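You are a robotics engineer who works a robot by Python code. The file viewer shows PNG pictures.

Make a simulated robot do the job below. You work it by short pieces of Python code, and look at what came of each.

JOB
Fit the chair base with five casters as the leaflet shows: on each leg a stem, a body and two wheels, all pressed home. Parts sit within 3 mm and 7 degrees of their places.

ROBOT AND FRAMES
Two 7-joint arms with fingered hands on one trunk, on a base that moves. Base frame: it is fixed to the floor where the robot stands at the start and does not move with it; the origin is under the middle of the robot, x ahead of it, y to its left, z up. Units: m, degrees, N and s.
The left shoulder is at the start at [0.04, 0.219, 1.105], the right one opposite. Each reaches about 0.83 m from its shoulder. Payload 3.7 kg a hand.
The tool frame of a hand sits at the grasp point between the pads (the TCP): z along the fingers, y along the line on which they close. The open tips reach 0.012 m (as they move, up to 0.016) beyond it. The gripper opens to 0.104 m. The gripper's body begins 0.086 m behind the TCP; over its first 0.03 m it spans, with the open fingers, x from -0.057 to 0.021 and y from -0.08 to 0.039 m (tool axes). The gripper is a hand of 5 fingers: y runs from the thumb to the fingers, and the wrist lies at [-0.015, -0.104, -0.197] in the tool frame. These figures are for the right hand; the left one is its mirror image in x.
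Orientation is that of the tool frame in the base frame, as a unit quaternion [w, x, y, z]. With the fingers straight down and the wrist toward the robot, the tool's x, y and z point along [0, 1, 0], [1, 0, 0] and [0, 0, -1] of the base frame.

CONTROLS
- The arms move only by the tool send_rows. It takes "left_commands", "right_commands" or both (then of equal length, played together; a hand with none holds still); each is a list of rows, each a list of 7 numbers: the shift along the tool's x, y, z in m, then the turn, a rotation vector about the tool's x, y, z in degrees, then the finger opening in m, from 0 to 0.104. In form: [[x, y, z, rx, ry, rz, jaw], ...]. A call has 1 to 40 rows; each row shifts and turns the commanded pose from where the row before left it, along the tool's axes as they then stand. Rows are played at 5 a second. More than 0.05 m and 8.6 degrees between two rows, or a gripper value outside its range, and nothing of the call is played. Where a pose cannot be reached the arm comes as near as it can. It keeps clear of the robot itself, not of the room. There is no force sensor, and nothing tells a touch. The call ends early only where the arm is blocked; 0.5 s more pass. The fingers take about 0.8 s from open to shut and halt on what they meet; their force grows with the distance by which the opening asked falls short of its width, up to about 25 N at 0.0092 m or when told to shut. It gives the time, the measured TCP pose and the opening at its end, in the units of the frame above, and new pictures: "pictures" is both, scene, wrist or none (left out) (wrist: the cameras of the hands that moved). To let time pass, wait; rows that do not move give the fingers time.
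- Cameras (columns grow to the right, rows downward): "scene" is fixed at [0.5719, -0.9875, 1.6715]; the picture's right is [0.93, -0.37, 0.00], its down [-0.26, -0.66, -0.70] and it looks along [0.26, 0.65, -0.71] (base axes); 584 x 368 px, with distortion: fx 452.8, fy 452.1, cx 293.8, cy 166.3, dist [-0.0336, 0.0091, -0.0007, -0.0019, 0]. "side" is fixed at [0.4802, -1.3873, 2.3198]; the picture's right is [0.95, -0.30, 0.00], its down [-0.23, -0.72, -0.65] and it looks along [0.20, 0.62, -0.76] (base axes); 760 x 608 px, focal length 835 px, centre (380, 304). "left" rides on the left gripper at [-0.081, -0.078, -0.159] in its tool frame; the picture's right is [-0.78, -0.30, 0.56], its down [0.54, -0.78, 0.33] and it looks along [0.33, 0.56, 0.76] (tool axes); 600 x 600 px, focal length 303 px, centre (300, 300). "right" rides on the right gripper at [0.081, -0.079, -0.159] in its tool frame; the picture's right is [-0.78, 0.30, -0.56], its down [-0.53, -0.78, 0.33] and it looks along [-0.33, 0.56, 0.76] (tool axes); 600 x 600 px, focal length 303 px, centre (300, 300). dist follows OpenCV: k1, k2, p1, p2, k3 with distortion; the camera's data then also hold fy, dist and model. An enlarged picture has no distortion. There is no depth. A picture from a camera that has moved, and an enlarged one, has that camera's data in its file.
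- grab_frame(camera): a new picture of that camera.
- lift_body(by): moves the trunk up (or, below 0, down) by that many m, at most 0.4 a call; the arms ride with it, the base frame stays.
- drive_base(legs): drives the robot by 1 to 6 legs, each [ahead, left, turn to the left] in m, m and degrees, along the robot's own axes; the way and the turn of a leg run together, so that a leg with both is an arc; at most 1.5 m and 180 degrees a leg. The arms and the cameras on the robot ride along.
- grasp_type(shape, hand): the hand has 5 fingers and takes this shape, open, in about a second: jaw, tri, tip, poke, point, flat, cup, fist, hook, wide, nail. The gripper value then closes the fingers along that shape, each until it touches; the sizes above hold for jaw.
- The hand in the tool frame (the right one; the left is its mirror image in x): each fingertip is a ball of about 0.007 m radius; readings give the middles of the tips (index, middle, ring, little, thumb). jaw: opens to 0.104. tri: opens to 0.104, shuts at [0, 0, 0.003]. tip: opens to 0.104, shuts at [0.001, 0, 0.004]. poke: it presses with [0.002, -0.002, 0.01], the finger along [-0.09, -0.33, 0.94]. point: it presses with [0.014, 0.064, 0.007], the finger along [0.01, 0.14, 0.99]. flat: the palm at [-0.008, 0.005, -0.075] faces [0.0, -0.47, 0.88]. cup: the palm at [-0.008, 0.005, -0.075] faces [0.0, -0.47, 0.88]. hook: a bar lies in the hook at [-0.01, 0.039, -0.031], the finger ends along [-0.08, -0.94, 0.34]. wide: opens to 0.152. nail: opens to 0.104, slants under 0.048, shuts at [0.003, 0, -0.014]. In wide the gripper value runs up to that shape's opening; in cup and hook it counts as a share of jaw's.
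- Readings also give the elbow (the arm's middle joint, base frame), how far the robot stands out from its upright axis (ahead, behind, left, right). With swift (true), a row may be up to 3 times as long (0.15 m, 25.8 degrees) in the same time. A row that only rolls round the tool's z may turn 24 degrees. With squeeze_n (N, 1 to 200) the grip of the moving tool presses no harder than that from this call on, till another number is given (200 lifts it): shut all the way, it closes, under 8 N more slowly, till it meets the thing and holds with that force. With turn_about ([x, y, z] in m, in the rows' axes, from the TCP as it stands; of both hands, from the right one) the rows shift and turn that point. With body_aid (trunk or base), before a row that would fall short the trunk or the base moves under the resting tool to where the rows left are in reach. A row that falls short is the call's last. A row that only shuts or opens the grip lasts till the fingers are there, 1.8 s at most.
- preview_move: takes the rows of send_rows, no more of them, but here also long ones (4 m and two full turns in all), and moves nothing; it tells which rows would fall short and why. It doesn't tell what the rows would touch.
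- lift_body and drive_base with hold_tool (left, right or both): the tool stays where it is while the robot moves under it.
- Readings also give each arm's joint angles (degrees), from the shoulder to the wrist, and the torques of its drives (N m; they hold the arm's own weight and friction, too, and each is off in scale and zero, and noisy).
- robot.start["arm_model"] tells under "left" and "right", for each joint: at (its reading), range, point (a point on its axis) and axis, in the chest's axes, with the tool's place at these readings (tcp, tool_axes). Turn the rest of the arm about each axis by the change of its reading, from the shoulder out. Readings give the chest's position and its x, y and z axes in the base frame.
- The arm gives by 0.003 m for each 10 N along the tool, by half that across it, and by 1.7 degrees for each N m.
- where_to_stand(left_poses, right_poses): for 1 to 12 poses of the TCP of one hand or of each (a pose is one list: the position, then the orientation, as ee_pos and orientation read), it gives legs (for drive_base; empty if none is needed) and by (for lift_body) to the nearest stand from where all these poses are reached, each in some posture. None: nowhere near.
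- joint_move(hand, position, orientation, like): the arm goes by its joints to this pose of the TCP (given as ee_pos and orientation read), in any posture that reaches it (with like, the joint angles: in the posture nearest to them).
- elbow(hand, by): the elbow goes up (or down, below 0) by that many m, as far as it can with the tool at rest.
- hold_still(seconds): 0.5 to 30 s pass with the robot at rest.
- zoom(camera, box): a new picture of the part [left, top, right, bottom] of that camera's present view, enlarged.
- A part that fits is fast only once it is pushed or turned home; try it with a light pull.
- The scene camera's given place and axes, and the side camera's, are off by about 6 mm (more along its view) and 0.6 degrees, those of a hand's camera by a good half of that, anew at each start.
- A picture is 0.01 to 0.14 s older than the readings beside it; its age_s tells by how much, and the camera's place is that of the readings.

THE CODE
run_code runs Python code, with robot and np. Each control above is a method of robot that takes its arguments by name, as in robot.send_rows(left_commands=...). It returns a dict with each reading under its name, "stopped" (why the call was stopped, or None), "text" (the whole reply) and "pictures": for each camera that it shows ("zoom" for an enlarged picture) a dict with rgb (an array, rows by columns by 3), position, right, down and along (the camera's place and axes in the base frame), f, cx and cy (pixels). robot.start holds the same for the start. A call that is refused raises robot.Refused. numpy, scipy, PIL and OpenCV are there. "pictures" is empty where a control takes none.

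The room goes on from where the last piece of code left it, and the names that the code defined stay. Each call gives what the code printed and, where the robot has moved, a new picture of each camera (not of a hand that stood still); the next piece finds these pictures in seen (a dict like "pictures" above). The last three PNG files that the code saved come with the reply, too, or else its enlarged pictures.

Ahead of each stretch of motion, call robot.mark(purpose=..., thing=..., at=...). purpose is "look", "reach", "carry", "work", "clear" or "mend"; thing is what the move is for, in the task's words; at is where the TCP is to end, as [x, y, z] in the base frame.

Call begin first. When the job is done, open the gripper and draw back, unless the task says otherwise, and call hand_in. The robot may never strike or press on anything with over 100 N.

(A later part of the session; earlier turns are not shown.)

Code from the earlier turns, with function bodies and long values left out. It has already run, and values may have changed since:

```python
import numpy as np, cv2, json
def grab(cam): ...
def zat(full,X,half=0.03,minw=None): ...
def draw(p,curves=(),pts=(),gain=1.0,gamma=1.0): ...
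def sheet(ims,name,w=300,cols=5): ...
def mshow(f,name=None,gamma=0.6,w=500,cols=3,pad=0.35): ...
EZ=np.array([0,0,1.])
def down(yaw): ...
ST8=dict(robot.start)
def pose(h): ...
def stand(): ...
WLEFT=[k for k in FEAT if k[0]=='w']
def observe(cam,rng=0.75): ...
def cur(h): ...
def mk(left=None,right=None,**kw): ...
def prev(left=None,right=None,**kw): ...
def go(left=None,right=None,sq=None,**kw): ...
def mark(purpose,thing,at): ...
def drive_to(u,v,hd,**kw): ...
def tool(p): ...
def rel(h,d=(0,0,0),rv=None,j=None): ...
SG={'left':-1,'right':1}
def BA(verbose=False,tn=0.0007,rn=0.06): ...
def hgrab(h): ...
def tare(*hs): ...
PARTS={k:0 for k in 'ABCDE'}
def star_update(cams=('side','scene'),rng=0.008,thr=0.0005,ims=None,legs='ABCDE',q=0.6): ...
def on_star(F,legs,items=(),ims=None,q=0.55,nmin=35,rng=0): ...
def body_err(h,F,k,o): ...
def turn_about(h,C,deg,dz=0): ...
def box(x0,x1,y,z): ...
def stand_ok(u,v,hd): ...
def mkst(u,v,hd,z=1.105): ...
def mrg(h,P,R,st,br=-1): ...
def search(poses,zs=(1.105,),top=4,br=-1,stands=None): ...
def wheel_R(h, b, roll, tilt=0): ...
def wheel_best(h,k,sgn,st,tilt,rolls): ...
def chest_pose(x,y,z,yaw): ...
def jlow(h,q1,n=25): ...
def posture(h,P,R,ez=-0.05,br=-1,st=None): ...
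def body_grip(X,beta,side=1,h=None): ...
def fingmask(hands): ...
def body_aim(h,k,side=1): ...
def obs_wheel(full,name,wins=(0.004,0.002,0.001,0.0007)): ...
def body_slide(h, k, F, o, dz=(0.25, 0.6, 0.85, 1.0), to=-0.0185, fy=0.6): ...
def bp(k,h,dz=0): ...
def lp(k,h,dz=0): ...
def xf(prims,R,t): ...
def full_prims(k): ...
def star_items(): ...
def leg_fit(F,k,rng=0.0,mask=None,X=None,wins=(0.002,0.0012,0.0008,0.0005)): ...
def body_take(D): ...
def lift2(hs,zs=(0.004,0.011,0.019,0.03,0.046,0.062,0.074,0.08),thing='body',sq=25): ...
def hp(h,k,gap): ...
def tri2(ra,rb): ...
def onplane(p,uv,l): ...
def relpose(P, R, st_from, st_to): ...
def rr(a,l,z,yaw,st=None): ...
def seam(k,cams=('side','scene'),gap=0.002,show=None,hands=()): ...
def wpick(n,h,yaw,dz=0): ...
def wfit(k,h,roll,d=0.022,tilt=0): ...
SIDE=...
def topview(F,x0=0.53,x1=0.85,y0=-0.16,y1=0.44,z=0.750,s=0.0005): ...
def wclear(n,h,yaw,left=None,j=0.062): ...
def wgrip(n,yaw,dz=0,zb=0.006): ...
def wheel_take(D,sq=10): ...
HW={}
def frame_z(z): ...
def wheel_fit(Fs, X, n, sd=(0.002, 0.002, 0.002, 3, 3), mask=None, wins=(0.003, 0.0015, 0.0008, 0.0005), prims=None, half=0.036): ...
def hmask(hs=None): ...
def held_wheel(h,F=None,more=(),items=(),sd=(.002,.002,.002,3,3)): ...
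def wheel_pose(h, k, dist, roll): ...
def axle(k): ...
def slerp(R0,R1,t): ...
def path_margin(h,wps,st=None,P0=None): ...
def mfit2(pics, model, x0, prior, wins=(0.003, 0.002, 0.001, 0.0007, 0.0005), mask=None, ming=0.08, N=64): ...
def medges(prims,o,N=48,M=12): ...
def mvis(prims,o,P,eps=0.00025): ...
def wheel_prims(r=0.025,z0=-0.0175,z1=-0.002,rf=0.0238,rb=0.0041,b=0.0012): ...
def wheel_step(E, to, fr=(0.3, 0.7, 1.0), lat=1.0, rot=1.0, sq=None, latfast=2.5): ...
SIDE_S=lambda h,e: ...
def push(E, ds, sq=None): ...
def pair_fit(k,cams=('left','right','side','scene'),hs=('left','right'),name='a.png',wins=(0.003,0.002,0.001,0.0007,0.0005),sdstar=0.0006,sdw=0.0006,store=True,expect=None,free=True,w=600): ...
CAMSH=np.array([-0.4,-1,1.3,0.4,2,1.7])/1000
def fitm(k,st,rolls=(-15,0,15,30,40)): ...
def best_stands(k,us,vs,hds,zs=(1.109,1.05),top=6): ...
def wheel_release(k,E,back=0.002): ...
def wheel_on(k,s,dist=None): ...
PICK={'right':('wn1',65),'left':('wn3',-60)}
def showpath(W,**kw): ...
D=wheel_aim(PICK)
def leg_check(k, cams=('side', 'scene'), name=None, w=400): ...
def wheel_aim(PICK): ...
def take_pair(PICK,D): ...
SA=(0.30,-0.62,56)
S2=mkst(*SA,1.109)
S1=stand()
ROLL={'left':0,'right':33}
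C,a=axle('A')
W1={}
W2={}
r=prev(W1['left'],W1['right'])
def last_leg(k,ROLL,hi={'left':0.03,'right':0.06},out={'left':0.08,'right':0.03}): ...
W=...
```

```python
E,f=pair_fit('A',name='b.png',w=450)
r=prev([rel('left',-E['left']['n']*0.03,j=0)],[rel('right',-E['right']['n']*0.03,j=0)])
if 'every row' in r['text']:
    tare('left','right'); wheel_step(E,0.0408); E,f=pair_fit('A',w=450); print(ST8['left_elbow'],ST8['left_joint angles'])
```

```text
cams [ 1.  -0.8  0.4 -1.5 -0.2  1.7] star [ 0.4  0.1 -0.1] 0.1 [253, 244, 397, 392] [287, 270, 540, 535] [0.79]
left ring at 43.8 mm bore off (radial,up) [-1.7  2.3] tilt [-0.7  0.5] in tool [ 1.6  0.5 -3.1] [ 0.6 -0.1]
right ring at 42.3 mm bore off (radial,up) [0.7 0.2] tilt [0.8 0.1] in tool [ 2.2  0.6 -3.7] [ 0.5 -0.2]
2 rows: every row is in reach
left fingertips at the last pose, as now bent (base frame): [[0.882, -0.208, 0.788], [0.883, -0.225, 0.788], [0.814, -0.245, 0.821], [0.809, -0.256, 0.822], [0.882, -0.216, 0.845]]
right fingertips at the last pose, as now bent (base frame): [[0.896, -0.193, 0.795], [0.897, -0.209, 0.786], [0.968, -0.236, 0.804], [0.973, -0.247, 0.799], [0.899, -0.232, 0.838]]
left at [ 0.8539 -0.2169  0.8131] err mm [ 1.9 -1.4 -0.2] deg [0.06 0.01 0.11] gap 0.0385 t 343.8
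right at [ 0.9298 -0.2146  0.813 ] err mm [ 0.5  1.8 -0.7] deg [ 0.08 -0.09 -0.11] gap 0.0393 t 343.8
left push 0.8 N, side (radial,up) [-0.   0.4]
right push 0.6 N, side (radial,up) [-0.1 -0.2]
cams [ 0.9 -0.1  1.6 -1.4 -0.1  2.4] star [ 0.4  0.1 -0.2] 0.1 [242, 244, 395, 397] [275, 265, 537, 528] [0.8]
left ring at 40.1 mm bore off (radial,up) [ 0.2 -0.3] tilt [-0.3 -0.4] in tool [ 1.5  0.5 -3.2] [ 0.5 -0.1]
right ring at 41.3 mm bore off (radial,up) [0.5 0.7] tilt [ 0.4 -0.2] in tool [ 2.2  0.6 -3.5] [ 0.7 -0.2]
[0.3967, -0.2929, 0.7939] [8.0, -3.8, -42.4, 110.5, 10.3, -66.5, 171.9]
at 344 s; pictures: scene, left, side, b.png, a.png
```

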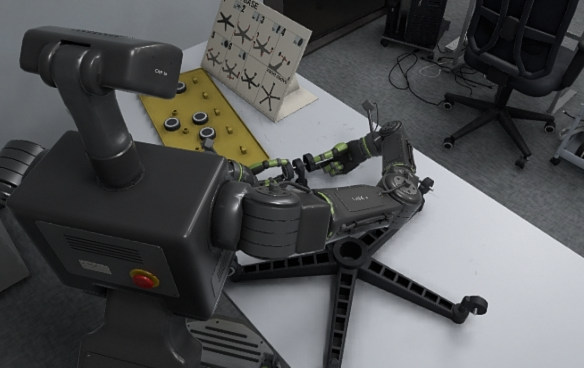

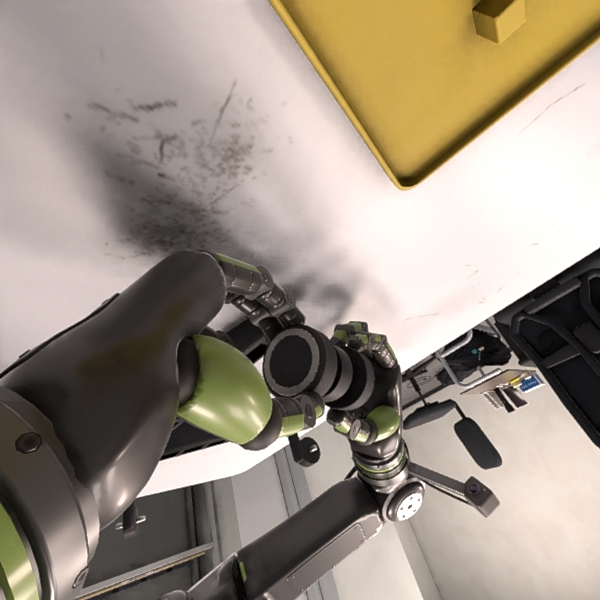

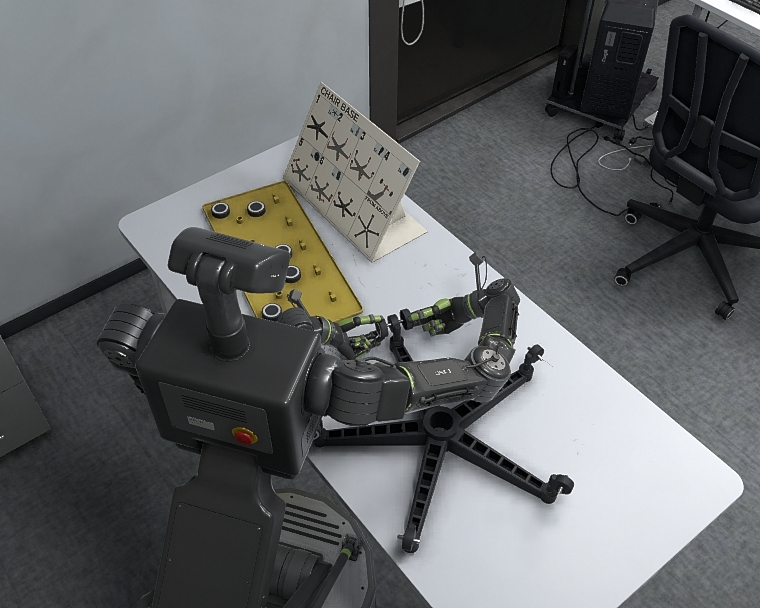

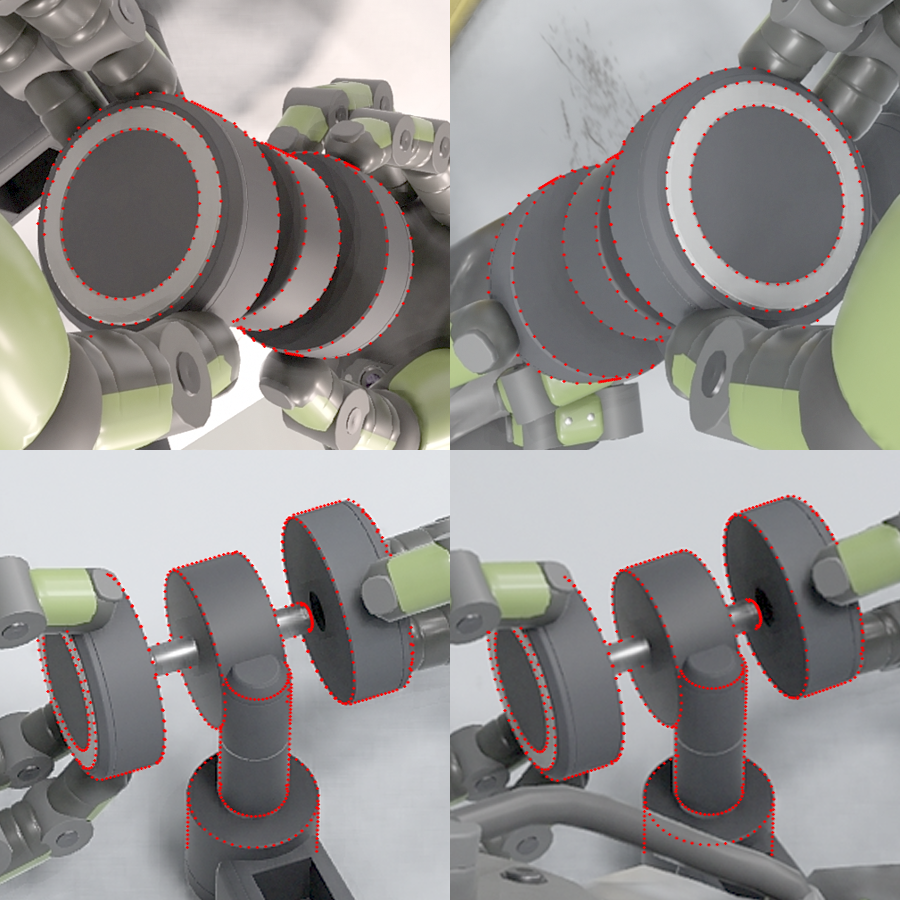

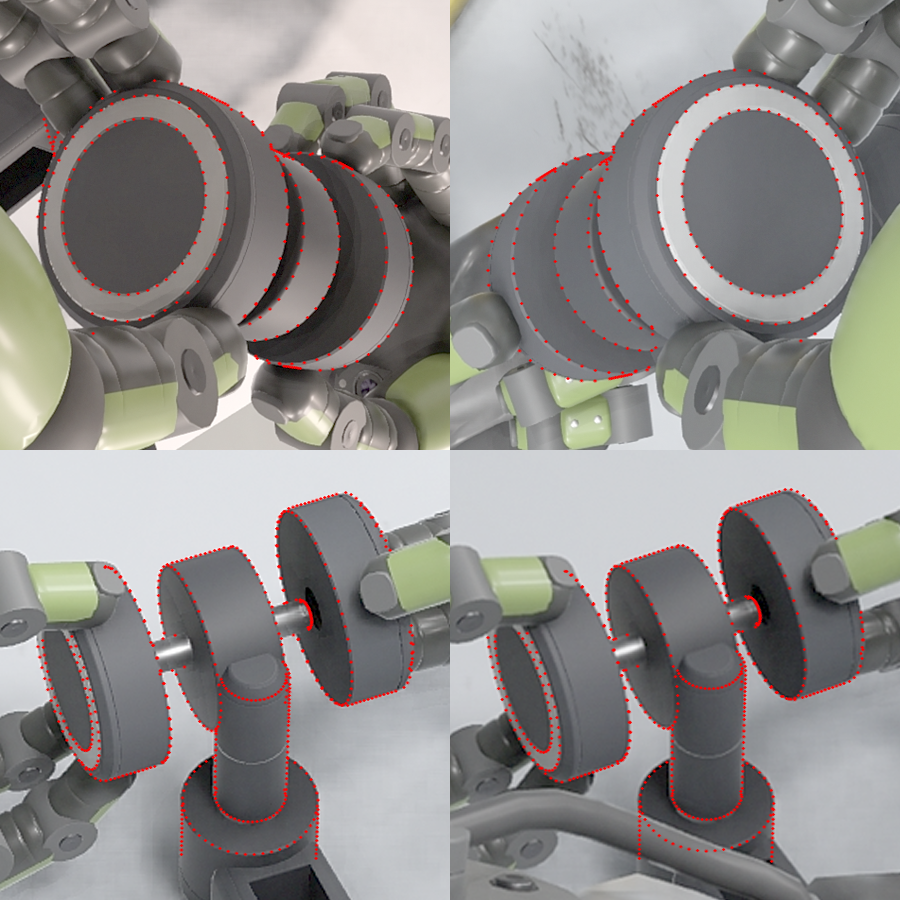

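```python
mark('work','wheels',wheel_pose('right','A',0.0265,33)[0]); tare('left','right')
wheel_step(E,0.0305,fr=(0.12,0.35,0.62,0.87,1.0),lat=0.7,rot=0.6,latfast=5); E,f=pair_fit('A',expect=0.0305,w=450)
```

```text
left at [ 0.8622 -0.2154  0.8128] err mm [ 0.6 -0.4 -0.6] deg [-0.07  0.31  0.33] gap 0.0385 t 345.2
right at [ 0.9199 -0.2157  0.8127] err mm [ 1.3  1.7 -0.4] deg [0.33 0.15 0.01] gap 0.0397 t 345.2
left push 1.0 N, side (radial,up) [ 0.3 -1. ]
right push -1.2 N, side (radial,up) [-0.4  0.1]
cams [ 0.8 -0.4  1.7 -1.7 -0.4  2.1] star [ 0.5  0.2 -0.1] 0.1 [222, 218, 342, 310] [247, 229, 457, 444] [0.79, 0.79]
left ring at 31.2 mm bore off (radial,up) [ 0.4 -0.3] tilt [-0.7  0.4] in tool [ 1.4  0.3 -3.1] [-0.3 -0.5]
right ring at 31.0 mm bore off (radial,up) [-0.3  0.1] tilt [ 0.2 -0. ] in tool [ 2.3  0.6 -3.4] [ 0.8 -0.6]
at 345 s; pictures: scene, right, left, side, a.png
```

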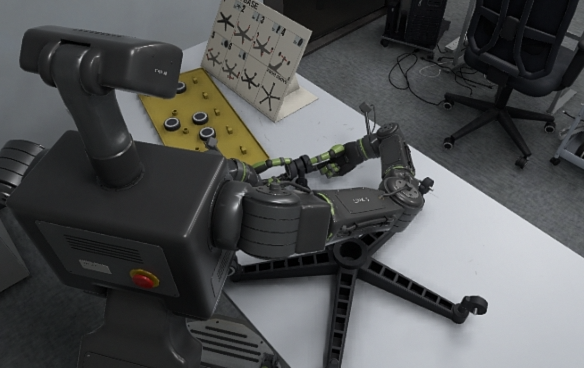

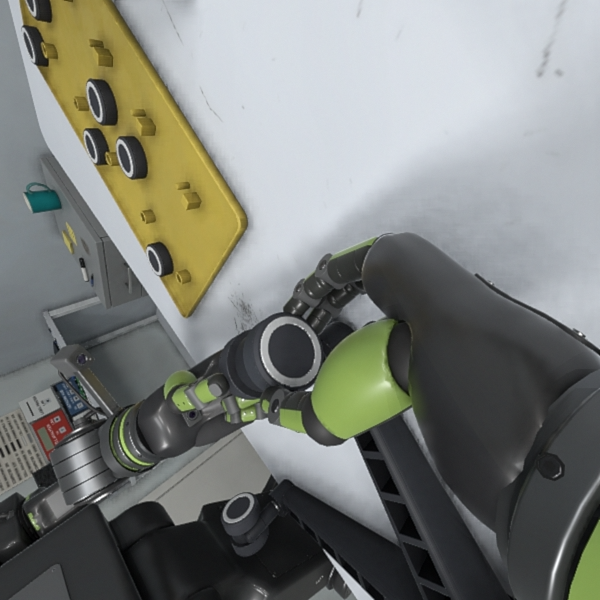

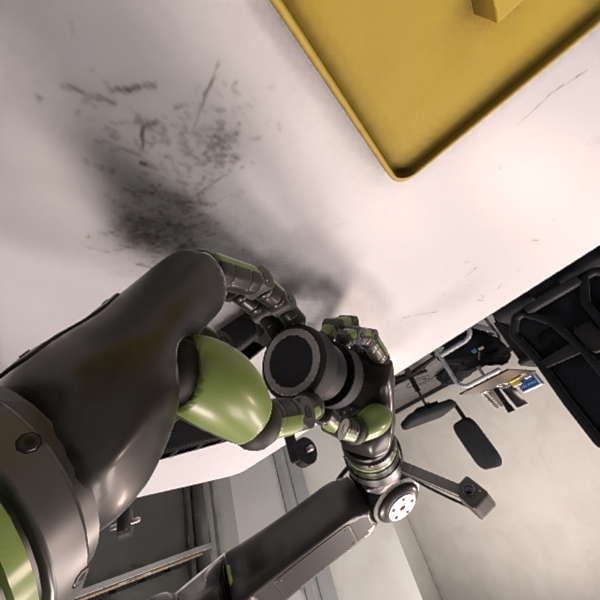

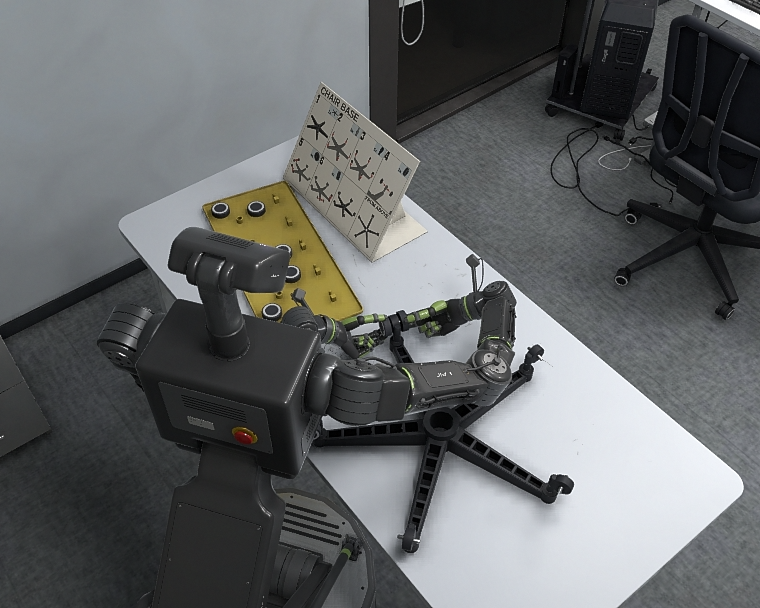

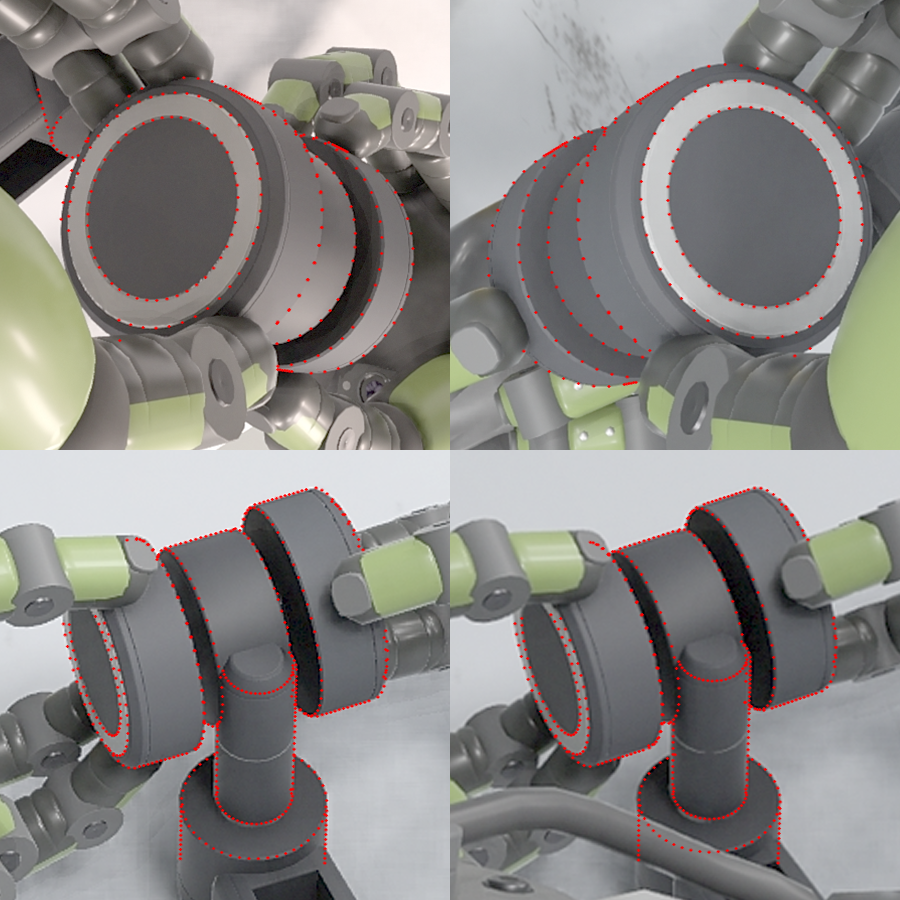

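```python
def press_pair(k,E,over=0.012,pull=0.0018,cams=('left','right','side','scene')):
    tare('left','right'); g={h:e['dist']-0.0265 for h,e in E.items()}
    push(E,[{h:g[h]*t+o for h in E} for t,o in((0.5,0),(1,0),(1,0.003),(1,0.0065),(1,0.010),(1,over),(1,over))],sq=25)
    E1,f=pair_fit(k,cams=cams,expect=0.0265,sdw=0.001,name='b.png',w=400)
    if all(e['dist']<0.0271 for e in E1.values()):
        push(E,[-0.004,-0.009,-over+0.0005,-over-pull,-over-pull]); E1,f=pair_fit(k,cams=cams,expect=0.0265,sdw=0.001,w=400)
    return E1
E1=press_pair('A',E)
```

```text
left at [ 0.8684 -0.2154  0.8129] err mm [-9.9 -1.3 -0.5] deg [-0.12  0.14  0.16] gap 0.0387 t 346.7
right at [ 0.9141 -0.2172  0.8127] err mm [12.   1.1 -0.4] deg [ 0.33 -0.25 -1.06] gap 0.0397 t 346.7
left push 24.8 N, side (radial,up) [-0.7 -3.9]
right push 20.9 N, side (radial,up) [ 0.2 -1.1]
cams [ 0.8  0.1  1.4 -1.3  0.1  2.4] star [0.6 0.1 0.1] -1.7 [209, 195, 303, 295] [238, 213, 433, 418] [0.77, 0.77]
left ring at 26.8 mm bore off (radial,up) [ 0.3 -0. ] tilt [-0.5 -0.1] in tool [ 1.2 -0.9 -5.3] [-1.3 -0.5]
right ring at 26.8 mm bore off (radial,up) [ 0.2 -0.1] tilt [-0.2 -0.2] in tool [ 2.   1.2 -5.1] [-0.3 -0.2]
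left at [ 0.8663 -0.2153  0.8128] err mm [ 1.8 -0.5 -0.6] deg [-0.07  0.08  0.1 ] gap 0.0378 t 348.2
right at [ 0.9154 -0.2163  0.8121] err mm [-0.5  1.3 -1. ] deg [0.4  0.19 0.08] gap 0.0382 t 348.2
left push -1.7 N, side (radial,up) [-1.4  0.5]
right push -1.3 N, side (radial,up) [ 1.2 -0.6]
cams [ 1.2 -0.8  1.9 -2.  -0.1  1.8] star [ 0.4  0.  -0. ] 0.4 [218, 203, 314, 300] [244, 220, 431, 420] [0.78, 0.79]
left ring at 26.9 mm bore off (radial,up) [ 0.2 -0. ] tilt [0.1 0.1] in tool [ 1.   0.1 -3.4] [ 0.7 -0.1]
right ring at 26.6 mm bore off (radial,up) [-0.   0.1] tilt [0. 0.] in tool [ 2.5  0.5 -3.6] [ 0.9 -0.4]
at 348 s; pictures: scene, right, left, side, b.png, a.png
```

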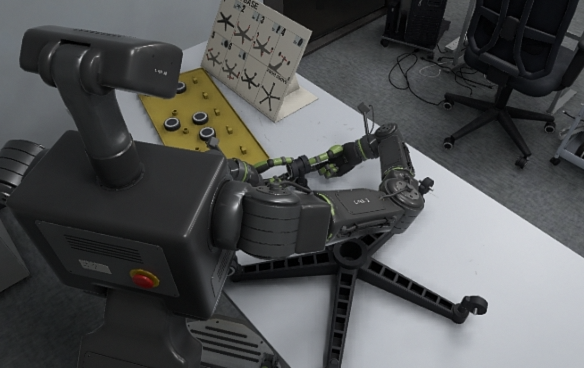

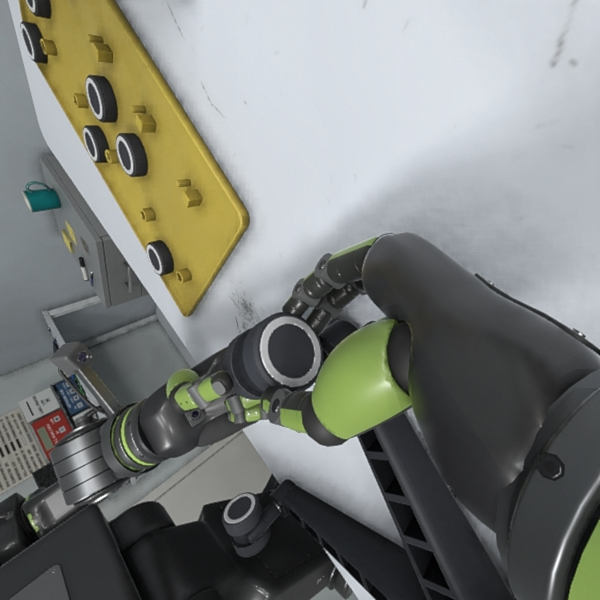

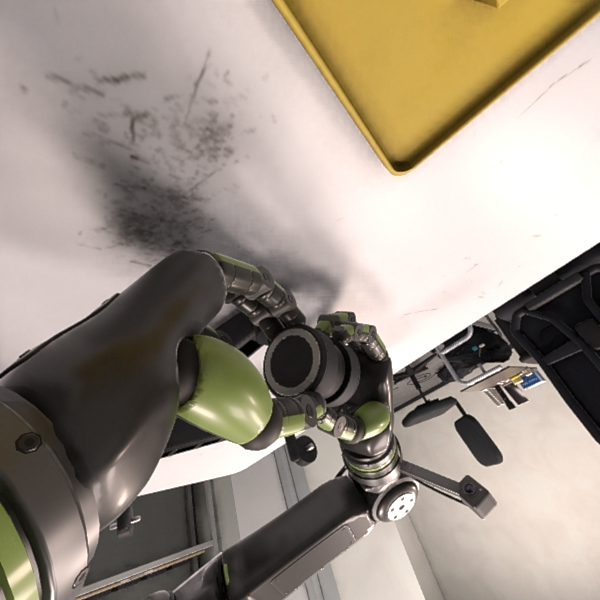

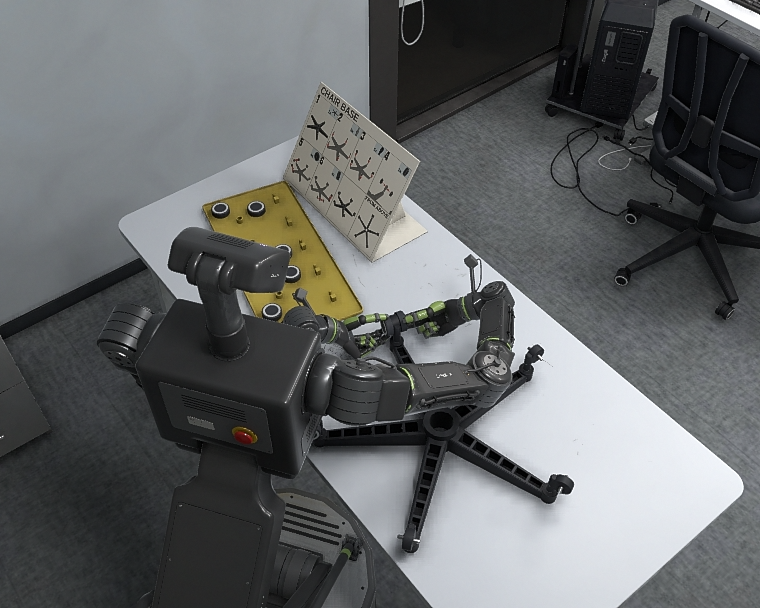

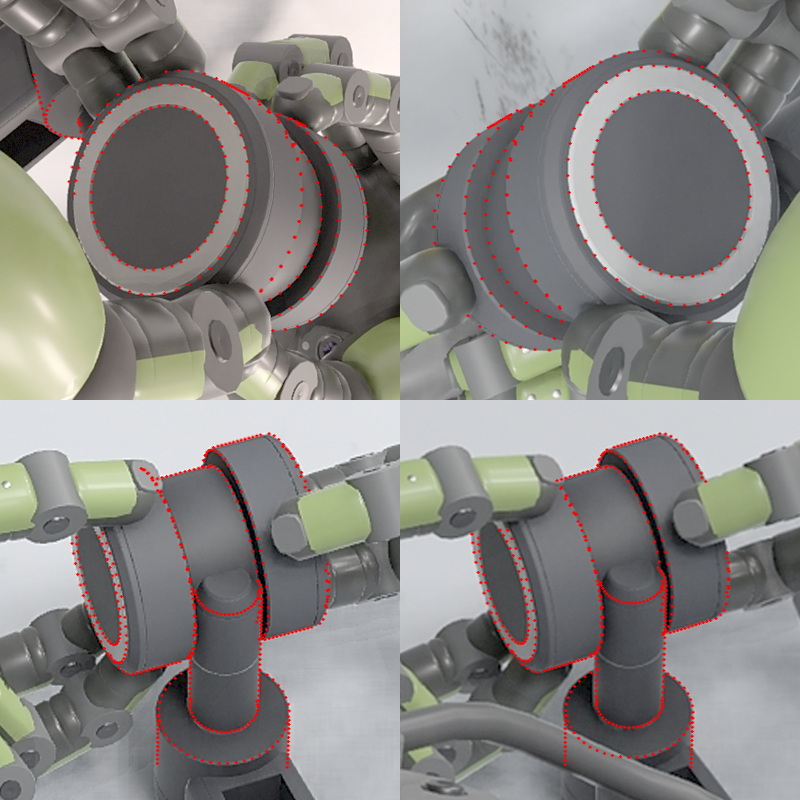

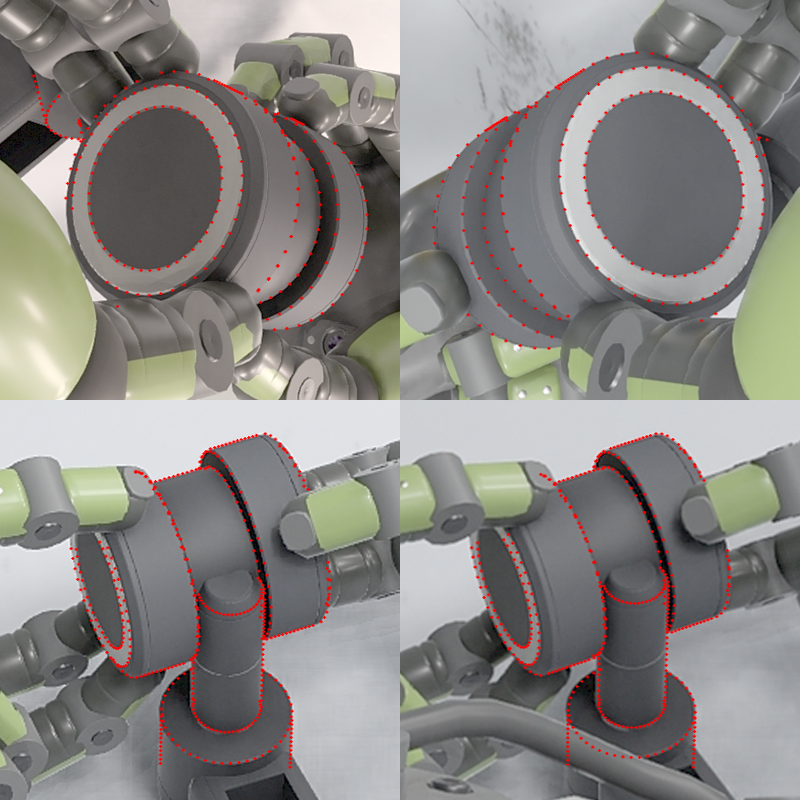

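```python
push(E1,[-0.0008,-0.0008]); E2,f=pair_fit('A',expect=0.0265,sdw=0.001,w=400)
if all(e['dist']<0.0273 for e in E2.values()):
    wheel_release('A',E2,back=0.0024)
    PICK={'right':('wn0',85),'left':('wn2',-20)}; W={}; C,a=axle('A')
    print({h:round(wclear(n,h,y,None,0.057)*1000) for h,(n,y) in PICK.items()},[(y,round(wclear('wn2','left',y,None,0.057)*1000)) for y in range(-60,100,10)])
    for h,(n,y) in PICK.items():
        s=SIDE['A'][h]; P0,R0=cur(h); P1,R1=wgrip(n,y,0.026,0.0037)
        if h=='right': W[h]=[(P0+s*a*0.035+[0,0,0.002],R0,0.058),(P0+s*a*0.045+[0,0.01,0.06],R0,0.06),(C+[-0.01,0.05,0.11],slerp(R0,down(80),0.35),0.06),(np.array([0.72,-0.07,0.885]),slerp(R0,down(80),0.9),0.06),(P1+[0,0,0.04],R1,0.06),(P1,R1,0.06)]
        else: W[h]=[(P0+s*a*0.04+[0,0,0.002],R0,0.058),(P0+s*a*0.08+[0,0.02,0.04],R0,0.06),(np.array([0.70,-0.04,0.885]),slerp(R0,down(0),0.45),0.06),(np.array([0.63,0.10,0.87]),down(-10),0.06),(P1+[0,0,0.04],R1,0.06),(P1,R1,0.06)]
        print(h,path_margin(h,W[h]))
    r=prev(W['left'],W['right'],dec=5); seqs=showpath(W,dec=5); print([(int((p[0]-C)@a*-1000),int(p[0][2]*1000)) for p in seqs['right'][:12]])
```

```text
left at [ 0.8659 -0.2154  0.8128] err mm [ 2.2 -0.5 -0.6] deg [ 0.05  0.09 -0.01] gap 0.0378 t 348.7
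right at [ 0.9152 -0.2161  0.8122] err mm [-1.5  1.4 -0.9] deg [0.44 0.26 0.04] gap 0.0378 t 348.7
left push -6.1 N, side (radial,up) [-2.1  1.5]
right push -2.5 N, side (radial,up) [ 1.1 -1.3]
cams [ 0.8 -0.7  2.  -1.7 -0.1  2. ] star [ 0.4  0.  -0. ] 0.6 [213, 206, 295, 294] [243, 221, 435, 424] [0.76, 0.76]
left ring at 27.0 mm bore off (radial,up) [ 0.3 -0. ] tilt [0.1 0.1] in tool [ 1.2  0.3 -2.8] [ 0.9 -0.1]
right ring at 26.7 mm bore off (radial,up) [0.  0.1] tilt [ 0.3 -0.1] in tool [ 2.4  0.7 -3.4] [ 1.3 -0.5]
left at [ 0.8663 -0.2152  0.8126] err mm [ 0.2 -0.5 -0.8] deg [-0.07  0.08  0.1 ] gap 0.0379 t 349.4
right at [ 0.915  -0.2164  0.8125] err mm [ 0.7  1.3 -0.6] deg [ 0.22  0.18 -0.1 ] gap 0.0379 t 349.4
left at [ 0.8662 -0.2155  0.8125] err mm [ 0.1 -0.8 -0.9] deg [-0.07  0.08  0.1 ] gap 0.0569 t 350.7
right at [ 0.9162 -0.2164  0.8122] err mm [ 1.9  1.3 -0.9] deg [ 0.33  0.29 -0.07] gap 0.0565 t 350.7
{'right': 10, 'left': 5} [(-60, 5), (-50, 2), (-40, 1), (-30, 2), (-20, 5), (-10, 3), (0, 2), (10, 2), (20, 2), (30, 4), (40, 7), (50, 7), (60, 7), (70, 7), (80, 4), (90, 4)]
right [27, 22, 25, 32, 39, 45, 52, 47, 44, 42, 36, 30, 28, 28]
left [32, 19, 16, 15, 15, 17, 22, 29, 38, 48, 58, 49, 39, 36]
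32 rows: left hand would fall short: row 6, 7, 8, 9, 10, 11, 12, 13, 14, 15, 16, 17, 18, 19, 20, 21, 22, 23, 24, 25, 26, 27, 28, 29, 30 (row 6: the arm would meet the robot's body; short by 0.003 m and 1.0 degrees; another posture of the arm reaches the last pose; with body_aid the robot looks for a place from which the rows are in reach)
left fingertips at the last pose, as now bent (base frame): [[0.646, 0.129, 0.782], [0.653, 0.146, 0.782], [0.619, 0.175, 0.844], [0.622, 0.187, 0.851], [0.583, 0.162, 0.783]]
right fingertips at the last pose, as now bent (base frame): [[0.629, -0.008, 0.782], [0.645, -0.009, 0.782], [0.658, -0.052, 0.844], [0.67, -0.055, 0.848], [0.63, -0.079, 0.782]]
[0.06, 0.11, 0.15, 0.17, 0.18, 0.18, 0.18, 0.18, 0.19, 0.19, 0.19, 0.19, 0.19, 0.19, 0.18, 0.18, 0.17, 0.17, 0.17, 0.16, 0.16, 0.16, 0.16, 0.15, 0.15, 0.15, 0.16, 0.18, 0.19, 0.2, 0.2, 0.2]
[(29, 814), (44, 820), (58, 834), (63, 854), (62, 871), (54, 881), (45, 889), (34, 896), (24, 903), (14, 910), (3, 916), (-7, 920)]
at 351 s; pictures: scene, right, left, side, a.png
```

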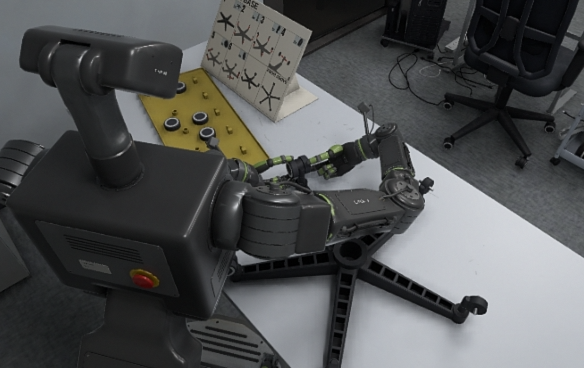

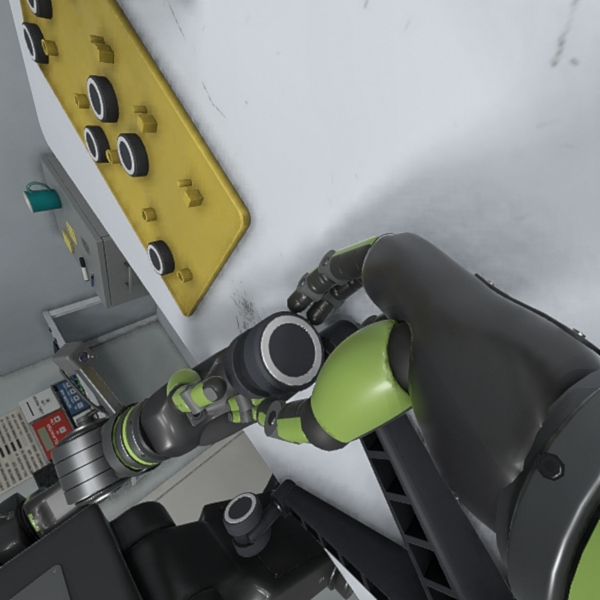

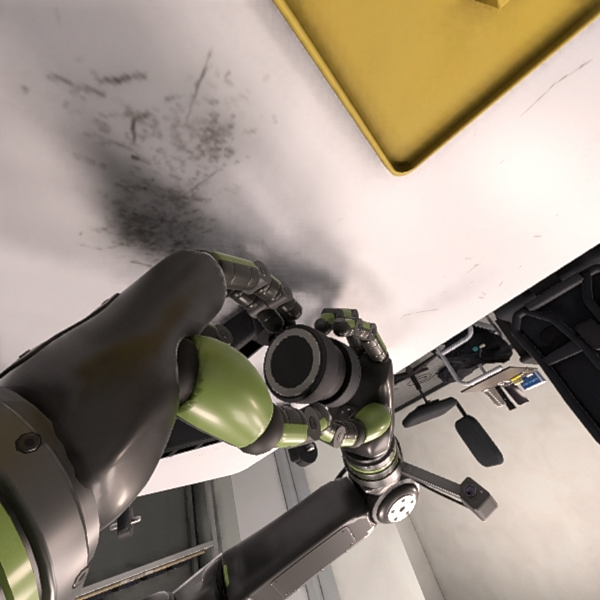

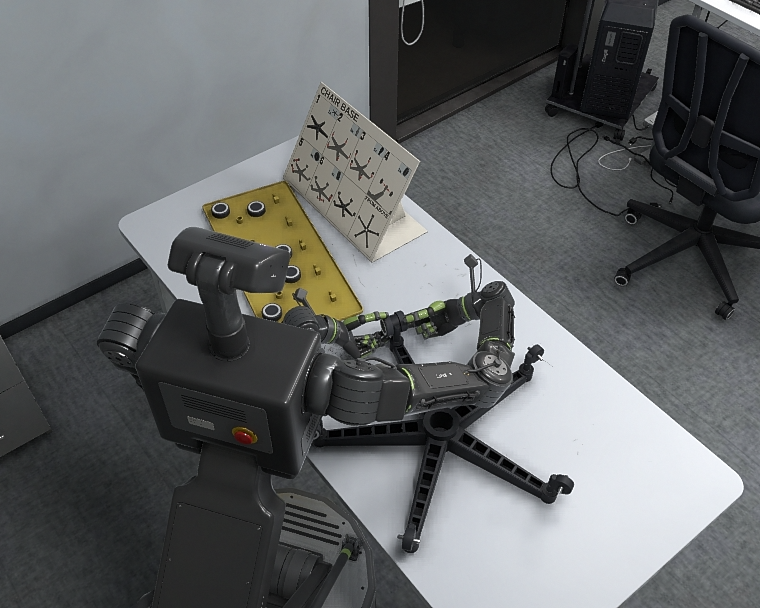

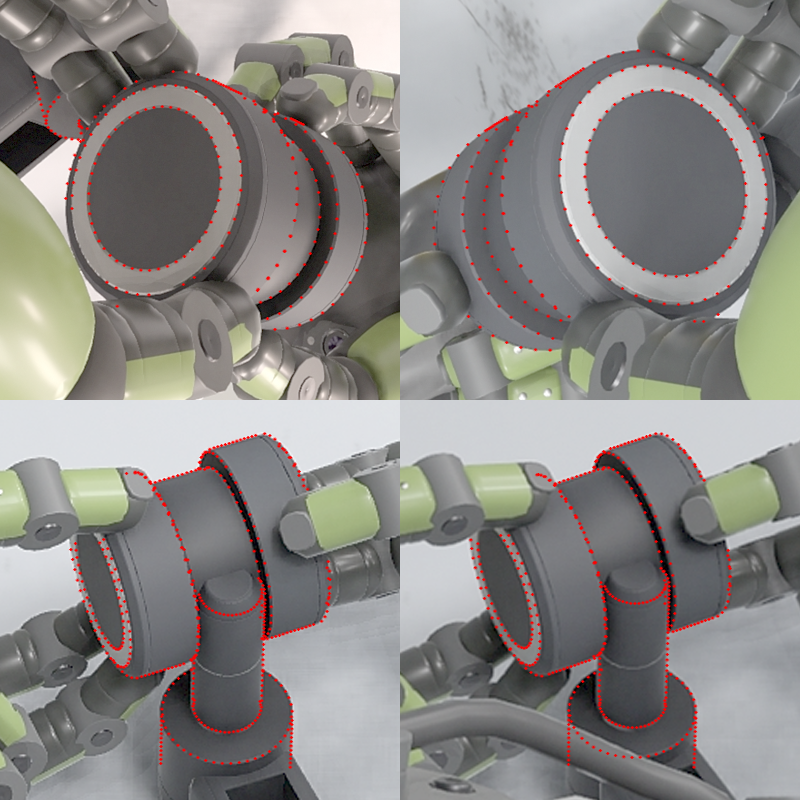

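```python
import itertools
def quiet_prev(L,R,**kw):
    seqs,rows=mk(L,R,**kw); t=robot.preview_move(**{h+'_commands':rows[h][:40] for h in rows})['text']; return 'every row' in t,len(list(rows.values())[0]),t.split('\n')[0]
h='left'; s=SIDE['A'][h]; P0,R0=cur(h); P1,R1=wgrip('wn2',-20,0.026,0.0037); cands=[]
for dy,dz,t2,ym in itertools.product((0.05,0.09),(0.03,0.06),(0.05,0.2),(0,30)):
    L=[(P0+s*a*0.032+[0,0,0.001],R0,0.058),(P0+s*a*0.045+[0,dy,dz],slerp(R0,down(ym),t2),0.06),(np.array([0.73,0.02,0.885]),slerp(R0,down(ym),0.6),0.06),(np.array([0.64,0.13,0.865]),down(ym*0.3-10),0.06),(P1+[0,0,0.04],R1,0.06),(P1,R1,0.06)]
    ok,n,t=quiet_prev(L,None,dec=5); print(dy,dz,t2,ym,ok,n,min(path_margin(h,L)),'' if ok else t[:110]); cands.append((ok,L))
```

```text
0.05 0.03 0.05 0 False 30 26 left hand would fall short: row 5, 6, 7, 8, 9, 10, 11, 12, 13, 14, 15, 16, 17, 18, 19, 20, 21, 22, 23, 24, 25,
0.05 0.03 0.05 30 True 33 26 
0.05 0.03 0.2 0 False 30 26 left hand would fall short: row 4, 5, 6, 7, 8, 9, 10, 11, 12, 13, 14, 15, 16, 17, 18, 19, 20, 21, 22, 23, 24, 
0.05 0.03 0.2 30 True 33 30 
0.05 0.06 0.05 0 False 31 24 left hand would fall short: row 4, 5, 6, 7, 8, 9, 10, 11, 12, 13, 14, 15, 16, 17, 18, 19, 20, 21, 22, 23, 24, 
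0.05 0.06 0.05 30 True 34 26 
0.05 0.06 0.2 0 False 30 24 left hand would fall short: row 4, 5, 6, 7, 8, 9, 10, 11, 12, 13, 14, 15, 16, 17, 18, 19, 20, 21, 22, 23, 24, 
0.05 0.06 0.2 30 True 33 29 
0.09 0.03 0.05 0 False 31 29 left hand would fall short: row 6, 7, 8, 9, 10, 11, 12, 13, 14, 15, 16, 17, 18, 19, 20, 21, 22, 23, 24, 25, 26
0.09 0.03 0.05 30 True 34 28 
0.09 0.03 0.2 0 False 30 29 left hand would fall short: row 4, 5, 6, 7, 8, 9, 10, 11, 12, 13, 14, 15, 16, 17, 18, 19, 20, 21, 22, 23, 24, 
0.09 0.03 0.2 30 True 33 26 
0.09 0.06 0.05 0 False 31 27 left hand would fall short: row 6, 7, 8, 9, 10, 11, 12, 13, 14, 15, 16, 17, 18, 19, 20, 21, 22, 23, 24, 25, 26
0.09 0.06 0.05 30 True 34 29 
0.09 0.06 0.2 0 False 30 28 left hand would fall short: row 4, 5, 6, 7, 8, 9, 10, 11, 12, 13, 14, 15, 16, 17, 18, 19, 20, 21, 22, 23, 24, 
0.09 0.06 0.2 30 True 33 25
at 351 s; pictures: scene, side
```

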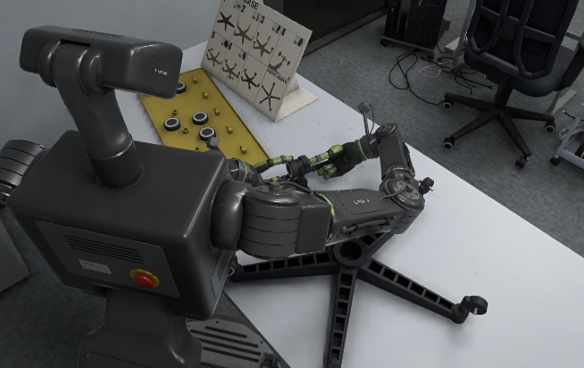

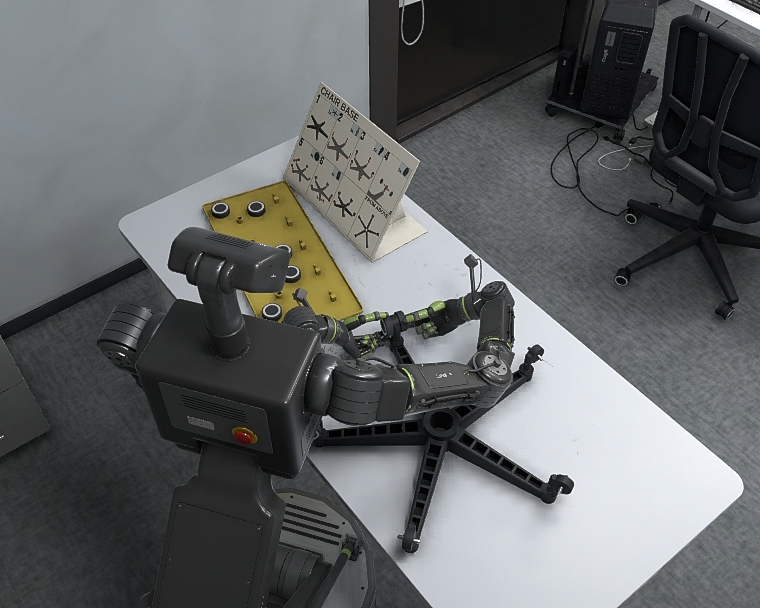

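```python
PICK={'right':('wn0',92),'left':('wn2',42)}; W={}
print({h:round(wclear(n,h,y,None,0.057)*1000) for h,(n,y) in PICK.items()})
for h,(n,y) in PICK.items():
    s=SIDE['A'][h]; P0,R0=cur(h); P1,R1=wgrip(n,y,0.026,0.0037)
    if h=='right': W[h]=[(P0+s*a*0.035+[0,0,0.002],R0,0.058),(P0+s*a*0.048+[0,0.0,0.06],R0,0.06),(C+[0.01,0.0,0.115],slerp(R0,R1,0.35),0.06),(np.array([0.76,-0.14,0.895]),slerp(R0,R1,0.9),0.06),(P1+[0.01,-0.01,0.04],R1,0.06),(P1,R1,0.06)]
    else: W[h]=[(P0+s*a*0.034+[0,0,0.001],R0,0.058),(P0+s*a*0.06+[0,0.09,0.04],slerp(R0,down(50),0.12),0.06),(np.array([0.71,0.05,0.88]),slerp(R0,down(50),0.5),0.06),(np.array([0.63,0.15,0.86]),slerp(R0,down(50),0.9),0.06),(P1+[0,0,0.04],R1,0.06),(P1,R1,0.06)]
    print(h,path_margin(h,W[h]))
r=prev(W['left'],W['right'],dec=5); seqs=showpath(W,dec=5)
def handpts(h,P,R):
    s=SG[h]; L=[((0.0,0.04,0.0),0.018),((0,0.045,-0.045),0.022),((0,-0.038,0),0.01),((0,-0.05,-0.05),0.02),((-0.015*s,0.015,-0.095),0.045),((-0.015*s,-0.04,-0.14),0.05),((-0.015*s,-0.104,-0.197),0.055),((0.081*s,-0.079,-0.165),0.03),((0,0,0.004),0.028)]
    return np.array([P+R@np.array(c) for c,r in L]),np.array([r for c,r in L])
def handgap(seqs):
    out=[]
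    for l,r_ in zip(seqs['left'],seqs['right']):
        A,ra=handpts('left',*l[:2]); B,rb=handpts('right',*r_[:2]); out.append(int((np.linalg.norm(A[:,None]-B[None],axis=2)-ra[:,None]-rb[None]).min()*1000))
    return out
def stargap(seq,h):
    O=[(axle(k)[0],0.037 if PARTS[k]>2 else 0.03) for k in 'ABCDE']; out=[]
    for P,R,j in seq:
        A,ra=handpts(h,P,R); out.append(int(min((np.linalg.norm(A-c,axis=1)-ra-r).min() for c,r in O)*1000))
    return out
print('hands',handgap(seqs)); print({h:stargap(seqs[h],h) for h in seqs})
```

```text
{'right': 12, 'left': 8}
right [27, 22, 25, 32, 38, 45, 44, 37, 32, 30, 36, 34, 30, 30]
left [33, 29, 30, 31, 41, 48, 54, 56, 56, 56, 58, 57, 58, 59]
26 rows: every row is in reach
left fingertips at the last pose, as now bent (base frame): [[0.648, 0.166, 0.782], [0.636, 0.18, 0.782], [0.594, 0.163, 0.844], [0.586, 0.171, 0.851], [0.59, 0.125, 0.783]]
right fingertips at the last pose, as now bent (base frame): [[0.624, -0.008, 0.782], [0.64, -0.008, 0.782], [0.659, -0.048, 0.844], [0.671, -0.05, 0.848], [0.634, -0.079, 0.782]]
[0.06, 0.11, 0.14, 0.17, 0.19, 0.2, 0.22, 0.24, 0.26, 0.27, 0.28, 0.29, 0.29, 0.29, 0.29, 0.29, 0.29, 0.29, 0.28, 0.26, 0.24, 0.22, 0.21, 0.2, 0.2, 0.2]
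hands [1, 43, 79, 104, 121, 136, 152, 169, 185, 195, 202, 206, 205, 204, 203, 203, 190, 167, 141, 112, 81, 55, 41, 33, 29, 28]
{'left': [-35, -12, 16, 49, 78, 105, 131, 158, 184, 211, 238, 261, 278, 293, 309, 325, 341, 357, 373, 368, 359, 351, 344, 337, 333, 332], 'right': [-37, -16, 5, 18, 19, 20, 24, 31, 38, 42, 43, 45, 50, 57, 67, 78, 91, 107, 130, 158, 183, 201, 207, 208, 208, 207]}
at 351 s; pictures: scene, side
```

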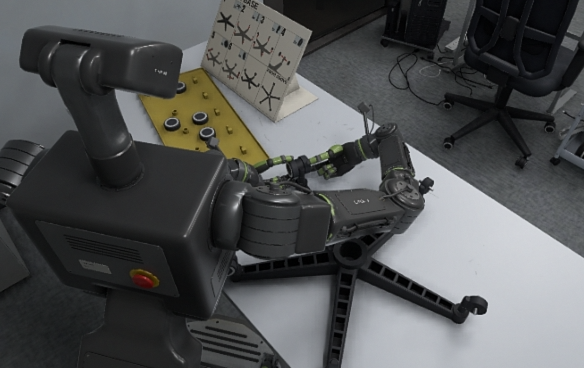

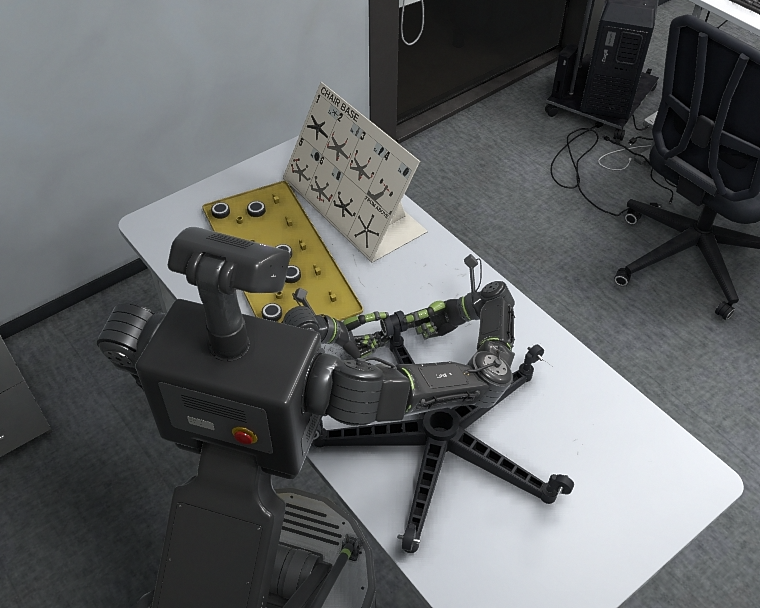

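```python
def exit_ok(k,seqs):
    C,a=axle(k); ok=True
    for h in seqs:
        P0=cur(h)[0]; Q=np.array([P0]+[p[0] for p in seqs[h][:6]])-P0; ax=Q@a*SIDE[k][h]; side=np.linalg.norm(Q-np.outer(Q@a,a),axis=1)
        m=np.interp(0.015,ax[:np.argmax(ax>0.015)+1],side[:np.argmax(ax>0.015)+1]); print(h,'out',(ax*1000).round(),'aside',(side*1000).round(),'at 15 mm:',round(m*1000,1)); ok&=m<0.0025
    return ok
if not exit_ok('A',seqs):
    for h in W: P0,R0=cur(h); W[h][0]=(P0+SIDE['A'][h]*a*0.046,R0,0.058); W[h][1]=(W[h][1][0]+SIDE['A'][h]*a*0.006,)+W[h][1][1:]
    r=prev(W['left'],W['right'],dec=5); seqs=showpath(W,dec=5)
if exit_ok('A',seqs) and 'every row' in r['text']:
    mark('reach','wheels',wgrip(*PICK['right'])[0]); go(W['left'],W['right'],dec=5)
    D=wheel_aim(PICK); ims,f=leg_check('A')
    for h in PICK:
        P,R=pose(h); ims.append(draw(zat(grab(h),P+R@[0,0,0.02],0.055),gamma=0.6))
    sheet(ims,'a.png',400,4)
```

```text
left out [ 0.  9. 30. 44. 54. 64. 75.] aside [  0.   2.  14.  48.  86. 116. 141.] at 15 mm: 5.5
right out [-0.  8. 28. 41. 41. 32. 21.] aside [ 0.  2. 12. 38. 61. 74. 85.] at 15 mm: 5.5
27 rows: every row is in reach
left fingertips at the last pose, as now bent (base frame): [[0.649, 0.167, 0.782], [0.637, 0.18, 0.782], [0.595, 0.164, 0.844], [0.586, 0.172, 0.851], [0.59, 0.126, 0.783]]
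right fingertips at the last pose, as now bent (base frame): [[0.624, -0.009, 0.781], [0.64, -0.008, 0.781], [0.659, -0.049, 0.844], [0.671, -0.05, 0.848], [0.634, -0.079, 0.782]]
[0.07, 0.11, 0.15, 0.17, 0.19, 0.2, 0.22, 0.23, 0.25, 0.27, 0.28, 0.28, 0.29, 0.29, 0.29, 0.29, 0.29, 0.29, 0.29, 0.27, 0.26, 0.24, 0.22, 0.21, 0.2, 0.2, 0.2]
left out [ 0.  9. 34. 50. 58. 66. 76.] aside [  0.   1.   7.  35.  73. 105. 130.] at 15 mm: 2.3
right out [-0.  8. 30. 47. 49. 42. 30.] aside [ 0.  1.  6. 26. 53. 69. 80.] at 15 mm: 2.1
left at [0.6183 0.1495 0.7865] err mm [ 1.4 -0.8  1. ] deg [-0.2  -0.16  0.2 ] gap 0.0598 t 357.2
right at [ 0.6344 -0.0439  0.7841] err mm [ 1.9  1.6 -1.3] deg [-0.11 -0.12 -0.05] gap 0.0592 t 357.2
right wn0(0.4,-0.5)
left wf1(1.8,0.7) wn2(1.9,0.6) wf2(1.7,0.6)
right wn0 move [ -1.   -1.6 -25.3]
left wn2 move [  0.1   1.4 -27.8]
A leg shift [1.5 1.2] yaw off radial 0.9 body lift 0.4 wheel rings [25.6 27.4] [87, 77] [490, 484]
at 357 s; pictures: scene, right, left, side, a.png
```

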